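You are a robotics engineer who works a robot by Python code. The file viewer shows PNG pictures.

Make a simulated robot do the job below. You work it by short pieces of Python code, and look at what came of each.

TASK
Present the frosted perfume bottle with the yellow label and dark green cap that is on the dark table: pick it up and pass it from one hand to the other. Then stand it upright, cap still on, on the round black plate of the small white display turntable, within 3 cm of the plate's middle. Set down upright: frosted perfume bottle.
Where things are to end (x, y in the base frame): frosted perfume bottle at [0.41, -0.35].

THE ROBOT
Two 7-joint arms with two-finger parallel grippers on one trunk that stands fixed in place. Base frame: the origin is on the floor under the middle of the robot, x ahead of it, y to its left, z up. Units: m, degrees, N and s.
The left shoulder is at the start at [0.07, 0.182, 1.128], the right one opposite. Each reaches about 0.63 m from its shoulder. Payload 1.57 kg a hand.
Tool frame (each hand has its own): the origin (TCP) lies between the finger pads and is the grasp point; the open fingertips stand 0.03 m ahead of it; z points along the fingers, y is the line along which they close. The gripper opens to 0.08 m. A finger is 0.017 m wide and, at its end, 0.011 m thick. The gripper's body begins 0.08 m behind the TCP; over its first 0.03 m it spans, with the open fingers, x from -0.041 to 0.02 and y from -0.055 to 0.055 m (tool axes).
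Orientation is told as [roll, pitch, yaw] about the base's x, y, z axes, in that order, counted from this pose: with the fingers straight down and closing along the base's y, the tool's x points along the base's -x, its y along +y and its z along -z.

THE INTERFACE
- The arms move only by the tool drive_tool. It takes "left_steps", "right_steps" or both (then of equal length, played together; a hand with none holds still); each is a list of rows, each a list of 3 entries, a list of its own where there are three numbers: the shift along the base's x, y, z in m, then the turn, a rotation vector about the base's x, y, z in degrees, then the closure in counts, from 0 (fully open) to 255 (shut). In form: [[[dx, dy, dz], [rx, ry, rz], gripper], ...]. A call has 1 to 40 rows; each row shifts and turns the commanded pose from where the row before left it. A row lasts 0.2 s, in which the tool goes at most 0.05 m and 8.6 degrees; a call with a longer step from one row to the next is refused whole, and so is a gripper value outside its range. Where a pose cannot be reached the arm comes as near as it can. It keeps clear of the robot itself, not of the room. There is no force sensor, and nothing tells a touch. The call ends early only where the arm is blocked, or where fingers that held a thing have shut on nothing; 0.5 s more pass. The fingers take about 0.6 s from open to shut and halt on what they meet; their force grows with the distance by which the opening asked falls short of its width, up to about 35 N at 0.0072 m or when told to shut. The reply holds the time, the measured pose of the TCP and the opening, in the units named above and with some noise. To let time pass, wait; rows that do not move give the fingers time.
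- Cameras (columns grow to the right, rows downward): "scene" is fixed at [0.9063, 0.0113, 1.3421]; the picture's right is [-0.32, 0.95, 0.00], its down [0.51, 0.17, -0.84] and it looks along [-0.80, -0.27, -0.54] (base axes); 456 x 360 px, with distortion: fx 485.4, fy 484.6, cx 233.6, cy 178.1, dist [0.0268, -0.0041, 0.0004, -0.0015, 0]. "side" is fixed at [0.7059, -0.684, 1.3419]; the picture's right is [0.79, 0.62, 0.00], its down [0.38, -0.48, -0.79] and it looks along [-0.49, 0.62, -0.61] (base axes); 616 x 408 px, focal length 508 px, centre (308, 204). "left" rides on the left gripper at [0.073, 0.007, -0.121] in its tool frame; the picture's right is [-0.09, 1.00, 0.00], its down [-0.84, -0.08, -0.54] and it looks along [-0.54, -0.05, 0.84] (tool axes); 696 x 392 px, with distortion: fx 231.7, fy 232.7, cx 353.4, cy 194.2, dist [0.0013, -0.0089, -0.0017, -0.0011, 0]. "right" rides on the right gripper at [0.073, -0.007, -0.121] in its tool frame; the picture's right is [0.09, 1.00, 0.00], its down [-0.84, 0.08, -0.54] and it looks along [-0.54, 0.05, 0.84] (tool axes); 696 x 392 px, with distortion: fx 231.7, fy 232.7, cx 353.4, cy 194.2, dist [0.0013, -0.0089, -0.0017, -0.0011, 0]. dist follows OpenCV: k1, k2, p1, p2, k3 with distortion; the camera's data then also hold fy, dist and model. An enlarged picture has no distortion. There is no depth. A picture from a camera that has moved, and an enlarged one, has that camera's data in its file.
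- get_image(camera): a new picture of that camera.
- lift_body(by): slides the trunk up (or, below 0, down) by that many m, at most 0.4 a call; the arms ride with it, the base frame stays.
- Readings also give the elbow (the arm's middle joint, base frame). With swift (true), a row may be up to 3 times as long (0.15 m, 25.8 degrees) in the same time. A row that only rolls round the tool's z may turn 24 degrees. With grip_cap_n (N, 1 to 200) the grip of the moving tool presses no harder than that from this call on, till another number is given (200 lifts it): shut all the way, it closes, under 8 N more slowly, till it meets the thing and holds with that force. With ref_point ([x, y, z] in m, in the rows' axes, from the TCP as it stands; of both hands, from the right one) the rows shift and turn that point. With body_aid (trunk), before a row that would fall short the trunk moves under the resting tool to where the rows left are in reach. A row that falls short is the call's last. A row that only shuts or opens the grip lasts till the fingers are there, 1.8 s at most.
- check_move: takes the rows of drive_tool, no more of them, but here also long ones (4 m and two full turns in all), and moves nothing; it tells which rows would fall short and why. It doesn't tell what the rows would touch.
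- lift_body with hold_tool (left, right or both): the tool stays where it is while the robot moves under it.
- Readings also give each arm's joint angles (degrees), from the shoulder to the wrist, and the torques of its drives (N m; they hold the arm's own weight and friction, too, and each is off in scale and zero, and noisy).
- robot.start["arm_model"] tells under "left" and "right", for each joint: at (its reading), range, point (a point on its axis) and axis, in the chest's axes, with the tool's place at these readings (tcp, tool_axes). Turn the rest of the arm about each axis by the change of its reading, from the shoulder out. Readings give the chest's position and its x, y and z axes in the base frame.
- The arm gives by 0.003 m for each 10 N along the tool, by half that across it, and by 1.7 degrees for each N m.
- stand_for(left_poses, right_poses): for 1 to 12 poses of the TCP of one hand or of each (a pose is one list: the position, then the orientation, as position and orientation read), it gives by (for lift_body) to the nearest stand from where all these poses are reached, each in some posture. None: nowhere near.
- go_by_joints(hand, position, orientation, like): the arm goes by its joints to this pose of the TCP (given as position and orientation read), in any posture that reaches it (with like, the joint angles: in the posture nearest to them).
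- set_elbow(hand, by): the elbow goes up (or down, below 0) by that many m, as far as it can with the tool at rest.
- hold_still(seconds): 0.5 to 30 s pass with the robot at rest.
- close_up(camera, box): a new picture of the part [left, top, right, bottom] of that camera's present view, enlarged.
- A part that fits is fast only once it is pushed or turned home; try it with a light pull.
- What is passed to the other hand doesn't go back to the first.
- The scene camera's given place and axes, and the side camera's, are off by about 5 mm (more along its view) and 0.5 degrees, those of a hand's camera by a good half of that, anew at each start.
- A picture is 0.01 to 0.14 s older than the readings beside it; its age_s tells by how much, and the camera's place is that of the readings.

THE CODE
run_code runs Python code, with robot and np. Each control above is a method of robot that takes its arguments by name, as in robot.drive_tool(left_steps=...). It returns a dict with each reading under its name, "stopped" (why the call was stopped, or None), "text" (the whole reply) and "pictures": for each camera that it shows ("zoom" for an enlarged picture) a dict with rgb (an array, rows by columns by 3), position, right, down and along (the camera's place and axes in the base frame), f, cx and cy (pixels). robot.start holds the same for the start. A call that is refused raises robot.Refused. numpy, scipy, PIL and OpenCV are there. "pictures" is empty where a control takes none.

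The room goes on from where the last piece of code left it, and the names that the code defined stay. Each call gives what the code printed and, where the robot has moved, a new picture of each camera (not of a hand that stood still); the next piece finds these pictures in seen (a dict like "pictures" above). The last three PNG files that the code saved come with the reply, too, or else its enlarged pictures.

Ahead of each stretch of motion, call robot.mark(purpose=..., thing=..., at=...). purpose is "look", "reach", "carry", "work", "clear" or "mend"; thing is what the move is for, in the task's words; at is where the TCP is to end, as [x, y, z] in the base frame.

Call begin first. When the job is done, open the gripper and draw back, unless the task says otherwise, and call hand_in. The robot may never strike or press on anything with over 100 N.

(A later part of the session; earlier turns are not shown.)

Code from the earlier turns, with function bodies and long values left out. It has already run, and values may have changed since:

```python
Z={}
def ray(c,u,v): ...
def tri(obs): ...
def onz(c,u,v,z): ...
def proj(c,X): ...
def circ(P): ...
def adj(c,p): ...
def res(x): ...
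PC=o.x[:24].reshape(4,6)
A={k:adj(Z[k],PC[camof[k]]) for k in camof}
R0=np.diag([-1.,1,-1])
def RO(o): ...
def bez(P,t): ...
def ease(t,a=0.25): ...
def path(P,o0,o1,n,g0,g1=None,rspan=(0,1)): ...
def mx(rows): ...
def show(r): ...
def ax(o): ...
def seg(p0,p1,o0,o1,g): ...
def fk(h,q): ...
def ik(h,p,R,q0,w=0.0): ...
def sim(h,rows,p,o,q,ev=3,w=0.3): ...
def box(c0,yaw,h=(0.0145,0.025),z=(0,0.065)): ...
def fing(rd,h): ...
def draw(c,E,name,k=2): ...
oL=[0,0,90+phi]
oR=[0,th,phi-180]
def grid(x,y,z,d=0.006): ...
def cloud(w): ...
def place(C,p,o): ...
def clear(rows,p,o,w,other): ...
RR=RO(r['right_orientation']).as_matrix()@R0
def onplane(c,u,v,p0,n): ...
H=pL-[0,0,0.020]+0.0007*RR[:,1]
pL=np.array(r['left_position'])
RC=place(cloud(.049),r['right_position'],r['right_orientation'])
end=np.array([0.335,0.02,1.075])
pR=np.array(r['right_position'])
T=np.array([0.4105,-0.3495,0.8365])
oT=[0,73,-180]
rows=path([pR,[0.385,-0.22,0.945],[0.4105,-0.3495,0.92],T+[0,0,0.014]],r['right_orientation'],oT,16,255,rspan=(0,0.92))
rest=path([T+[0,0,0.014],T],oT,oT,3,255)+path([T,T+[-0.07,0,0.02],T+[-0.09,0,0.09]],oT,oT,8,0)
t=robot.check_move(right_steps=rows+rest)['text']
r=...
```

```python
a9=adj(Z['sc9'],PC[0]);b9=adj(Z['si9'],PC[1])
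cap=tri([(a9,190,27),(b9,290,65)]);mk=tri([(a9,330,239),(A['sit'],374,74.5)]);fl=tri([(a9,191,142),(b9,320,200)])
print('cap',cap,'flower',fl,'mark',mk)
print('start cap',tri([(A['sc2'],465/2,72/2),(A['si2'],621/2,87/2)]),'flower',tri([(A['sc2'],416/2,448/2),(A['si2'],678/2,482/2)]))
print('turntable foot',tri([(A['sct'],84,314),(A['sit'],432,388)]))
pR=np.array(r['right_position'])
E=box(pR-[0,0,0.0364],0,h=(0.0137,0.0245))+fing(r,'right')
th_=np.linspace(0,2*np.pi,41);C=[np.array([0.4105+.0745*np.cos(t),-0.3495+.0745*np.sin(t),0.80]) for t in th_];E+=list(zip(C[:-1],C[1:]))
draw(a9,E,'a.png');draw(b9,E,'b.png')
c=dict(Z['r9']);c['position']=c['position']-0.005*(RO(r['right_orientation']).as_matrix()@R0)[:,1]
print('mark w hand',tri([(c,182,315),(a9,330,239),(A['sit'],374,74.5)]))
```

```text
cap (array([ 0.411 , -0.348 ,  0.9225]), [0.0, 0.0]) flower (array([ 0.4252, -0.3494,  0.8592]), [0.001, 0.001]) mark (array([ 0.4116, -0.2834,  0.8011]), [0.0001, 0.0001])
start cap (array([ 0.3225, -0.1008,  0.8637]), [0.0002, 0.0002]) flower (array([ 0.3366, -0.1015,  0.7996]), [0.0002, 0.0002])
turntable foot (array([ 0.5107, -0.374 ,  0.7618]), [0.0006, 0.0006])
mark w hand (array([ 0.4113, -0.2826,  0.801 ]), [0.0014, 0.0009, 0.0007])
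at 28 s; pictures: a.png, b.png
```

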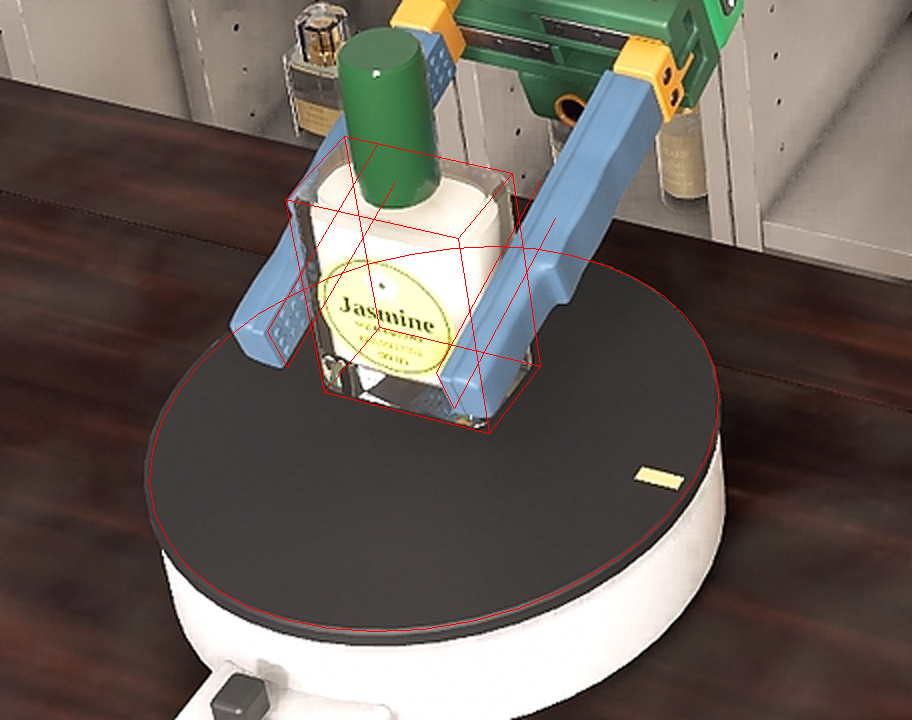

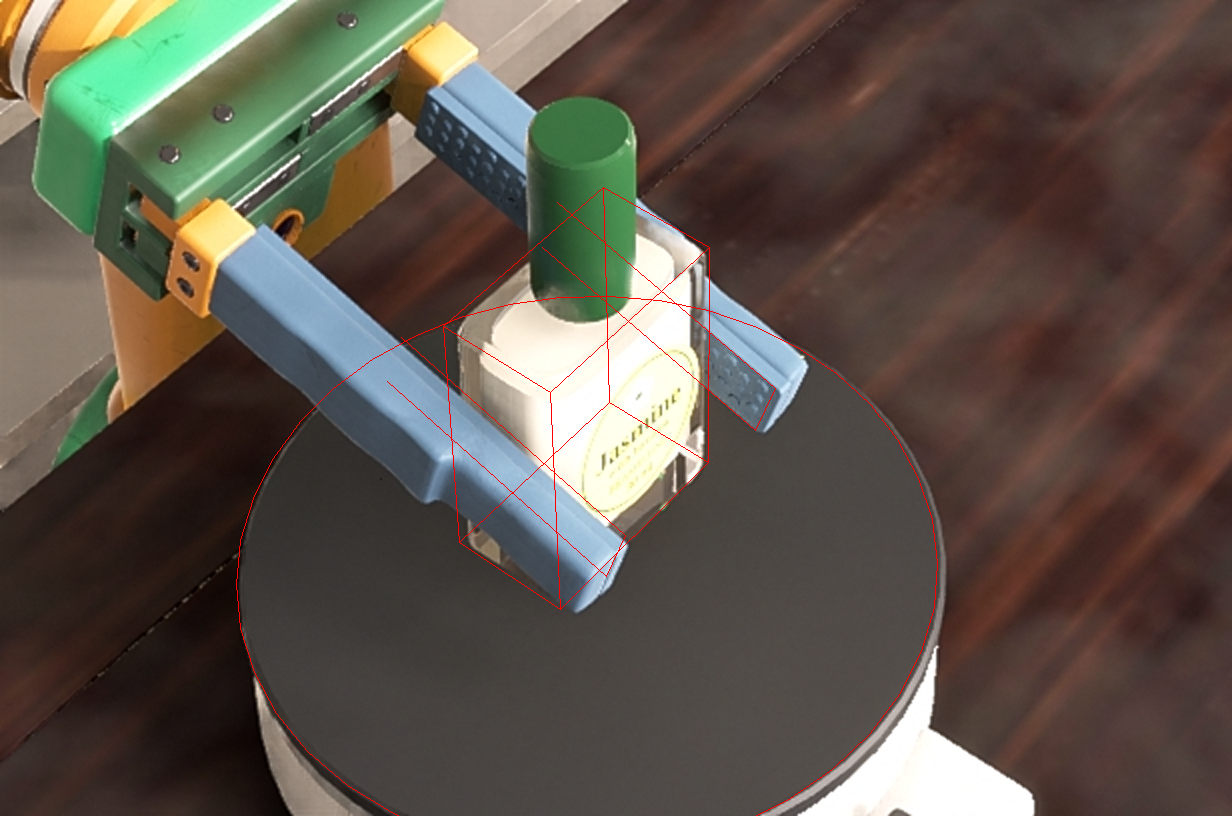

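```python
r9=r
rows=[[[0,0,-d],[0,0,0],255] for d in (0.005,0.005,0.003,0.002,0.001)]
r=robot.drive_tool(right_steps=rows);show(r)
Z['sc10']=robot.close_up(camera='scene',box=[55,195,175,315])['pictures']['zoom']
Z['si10']=robot.close_up(camera='side',box=[220,235,370,365])['pictures']['zoom']
Z['r10']=robot.close_up(camera='right',box=[160,40,560,265])['pictures']['zoom']
```

```text
stopped None
time_s 29.6
left_position [0.3346, 0.0204, 1.0725]
left_orientation [-0.2, 0.2, 147.9]
left_gripper_width 0.0801
left_joint angles [122.2, 11.9, -92.2, 83.0, -59.3, 98.0, 40.7]
left_joint torques [5.35, 0.49, 2.51, -1.58, -0.02, -0.06, -0.04]
left_elbow [0.2582, 0.2059, 1.2466]
right_position [0.4097, -0.3498, 0.8368]
right_orientation [0.3, 73.2, -179.9]
right_gripper_width 0.0483
right_joint angles [-26.0, 41.4, 6.9, 96.0, -38.4, 0.9, -99.8]
right_joint torques [1.23, 2.34, 3.22, 1.77, -0.11, 0.06, -0.14]
right_elbow [0.0187, -0.3263, 0.9727]
right joints allow a turn about the tool's z of [360.0, -110.0]
trunk travel left (down, up) [-0.766, 0.174]
chest position [0.0029, -0.0023, 1.1283]
chest axes [[1.0, 0.0, -0.0018], [0.0, 1.0, 0.0013], [0.0018, -0.0013, 1.0]]
at 30 s; pictures: scene, right, side, 081_zoom.png, 082_zoom.png, 083_zoom.png
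```

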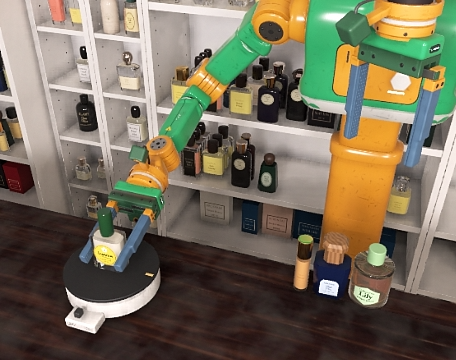

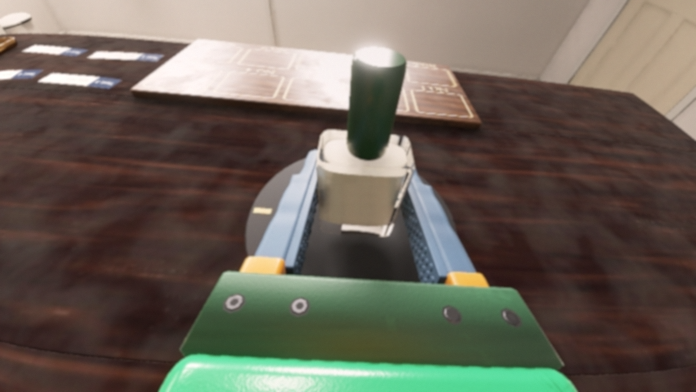

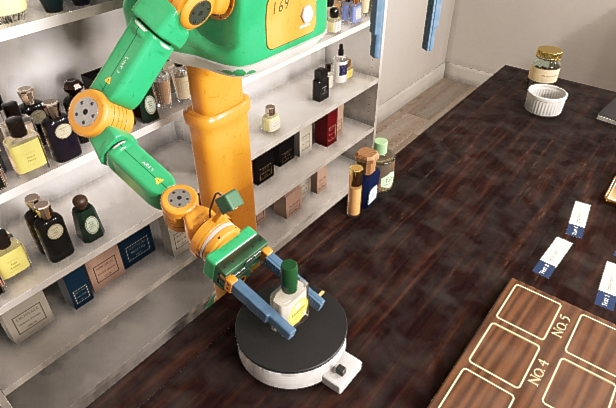

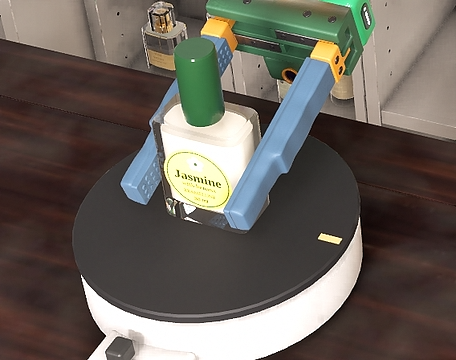

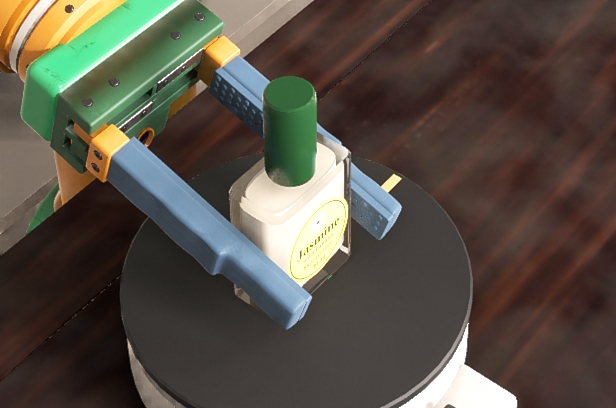

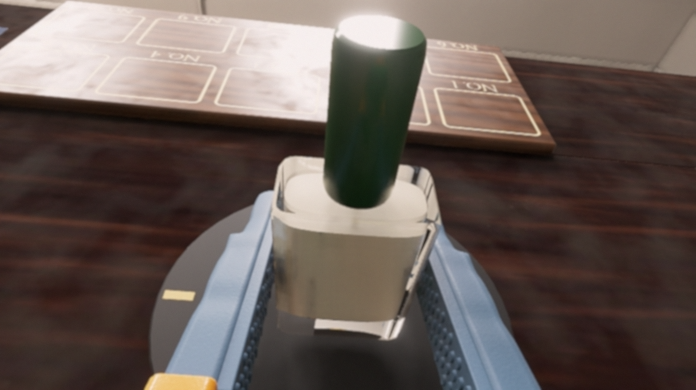

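```python
pR=np.array(r['right_position']);end=pR+[-0.105,0,0.095]
rows=[[[0,0,0],[0,0,0],0]]+path([pR,pR+[-0.08,0,0.024],end],oT,oT,9,0)
t=robot.check_move(right_steps=rows)['text'];print(t)
if 'every row' in t:
    robot.mark(purpose='clear',thing='frosted perfume bottle',at=end.tolist())
    r=robot.drive_tool(right_steps=rows);show(r)
    Z['sc11']=robot.close_up(camera='scene',box=[55,195,175,315])['pictures']['zoom']
    Z['si11']=robot.close_up(camera='side',box=[220,235,380,400])['pictures']['zoom']
    Z['n11']=robot.close_up(camera='scene',box=[240,215,330,305])['pictures']['zoom']
```

```text
every row is in reach
stopped None
time_s 32.6
left_position [0.3348, 0.0202, 1.0723]
left_orientation [-0.2, 0.1, 147.9]
left_gripper_width 0.0801
left_joint angles [122.2, 11.7, -92.2, 82.6, -59.3, 98.1, 40.4]
left_joint torques [6.27, 0.47, 2.79, -1.54, 0.05, 0.01, -0.03]
left_elbow [0.2569, 0.2046, 1.2441]
right_position [0.3036, -0.3507, 0.9295]
right_orientation [0.9, 72.7, -179.2]
right_gripper_width 0.08
right_joint angles [-66.6, 29.9, 43.9, 130.7, -84.0, 10.1, -45.8]
right_joint torques [-0.45, 0.81, 3.94, 2.38, 0.19, -0.44, -0.05]
right_elbow [-0.0893, -0.3057, 1.04]
right joints allow a turn about the tool's z of [220.0, -120.0]
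trunk travel left (down, up) [-0.766, 0.174]
chest position [0.0009, -0.0033, 1.1278]
chest axes [[1.0, 0.0, -0.0013], [0.0, 1.0, 0.0014], [0.0013, -0.0014, 1.0]]
at 33 s; pictures: scene, right, side, 087_zoom.png, 088_zoom.png, 089_zoom.png
```

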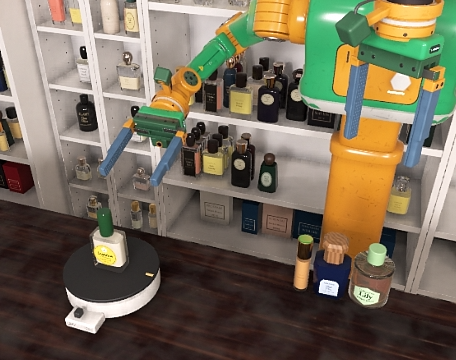

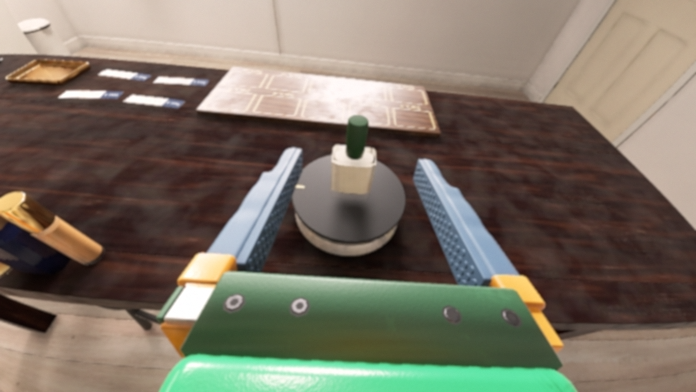

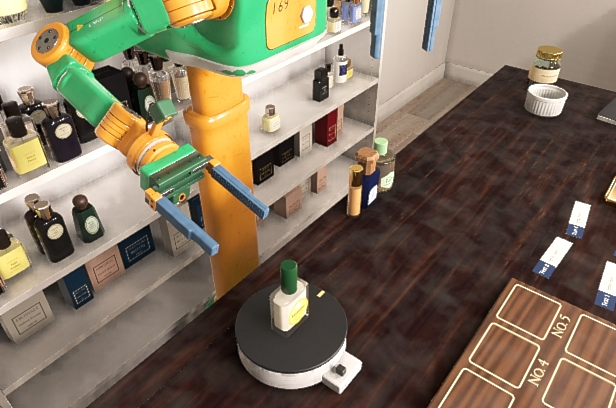

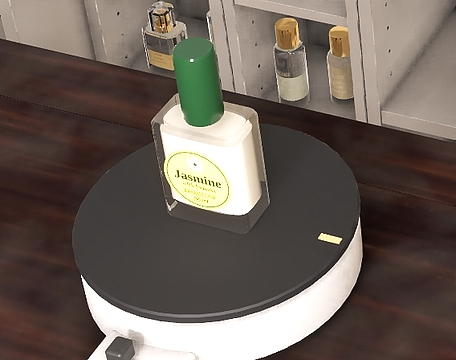

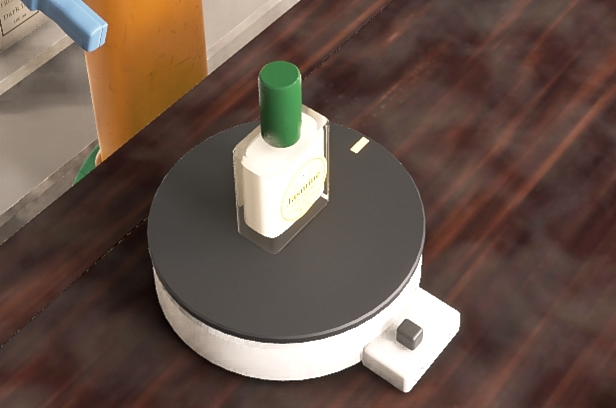

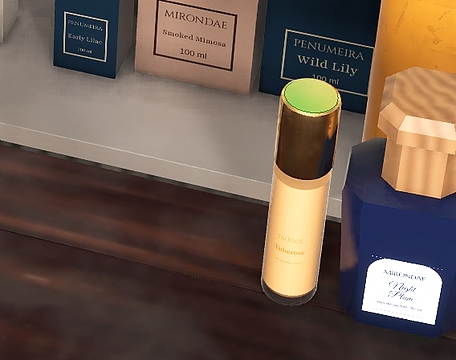

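```python
X=tri([(adj(Z['sc11'],PC[0]),194,51),(adj(Z['si11'],PC[1]),280,74)]);print(X,np.linalg.norm(X[0][:2]-[0.4105,-0.3495]))
```

```text
(array([ 0.4101, -0.3486,  0.9071]), [0.0, 0.0]) 0.0009848857801795527
at 33 s; pictures: none, as the robot has not moved
```

Request:
hand_in()

```text
Handed in.
```

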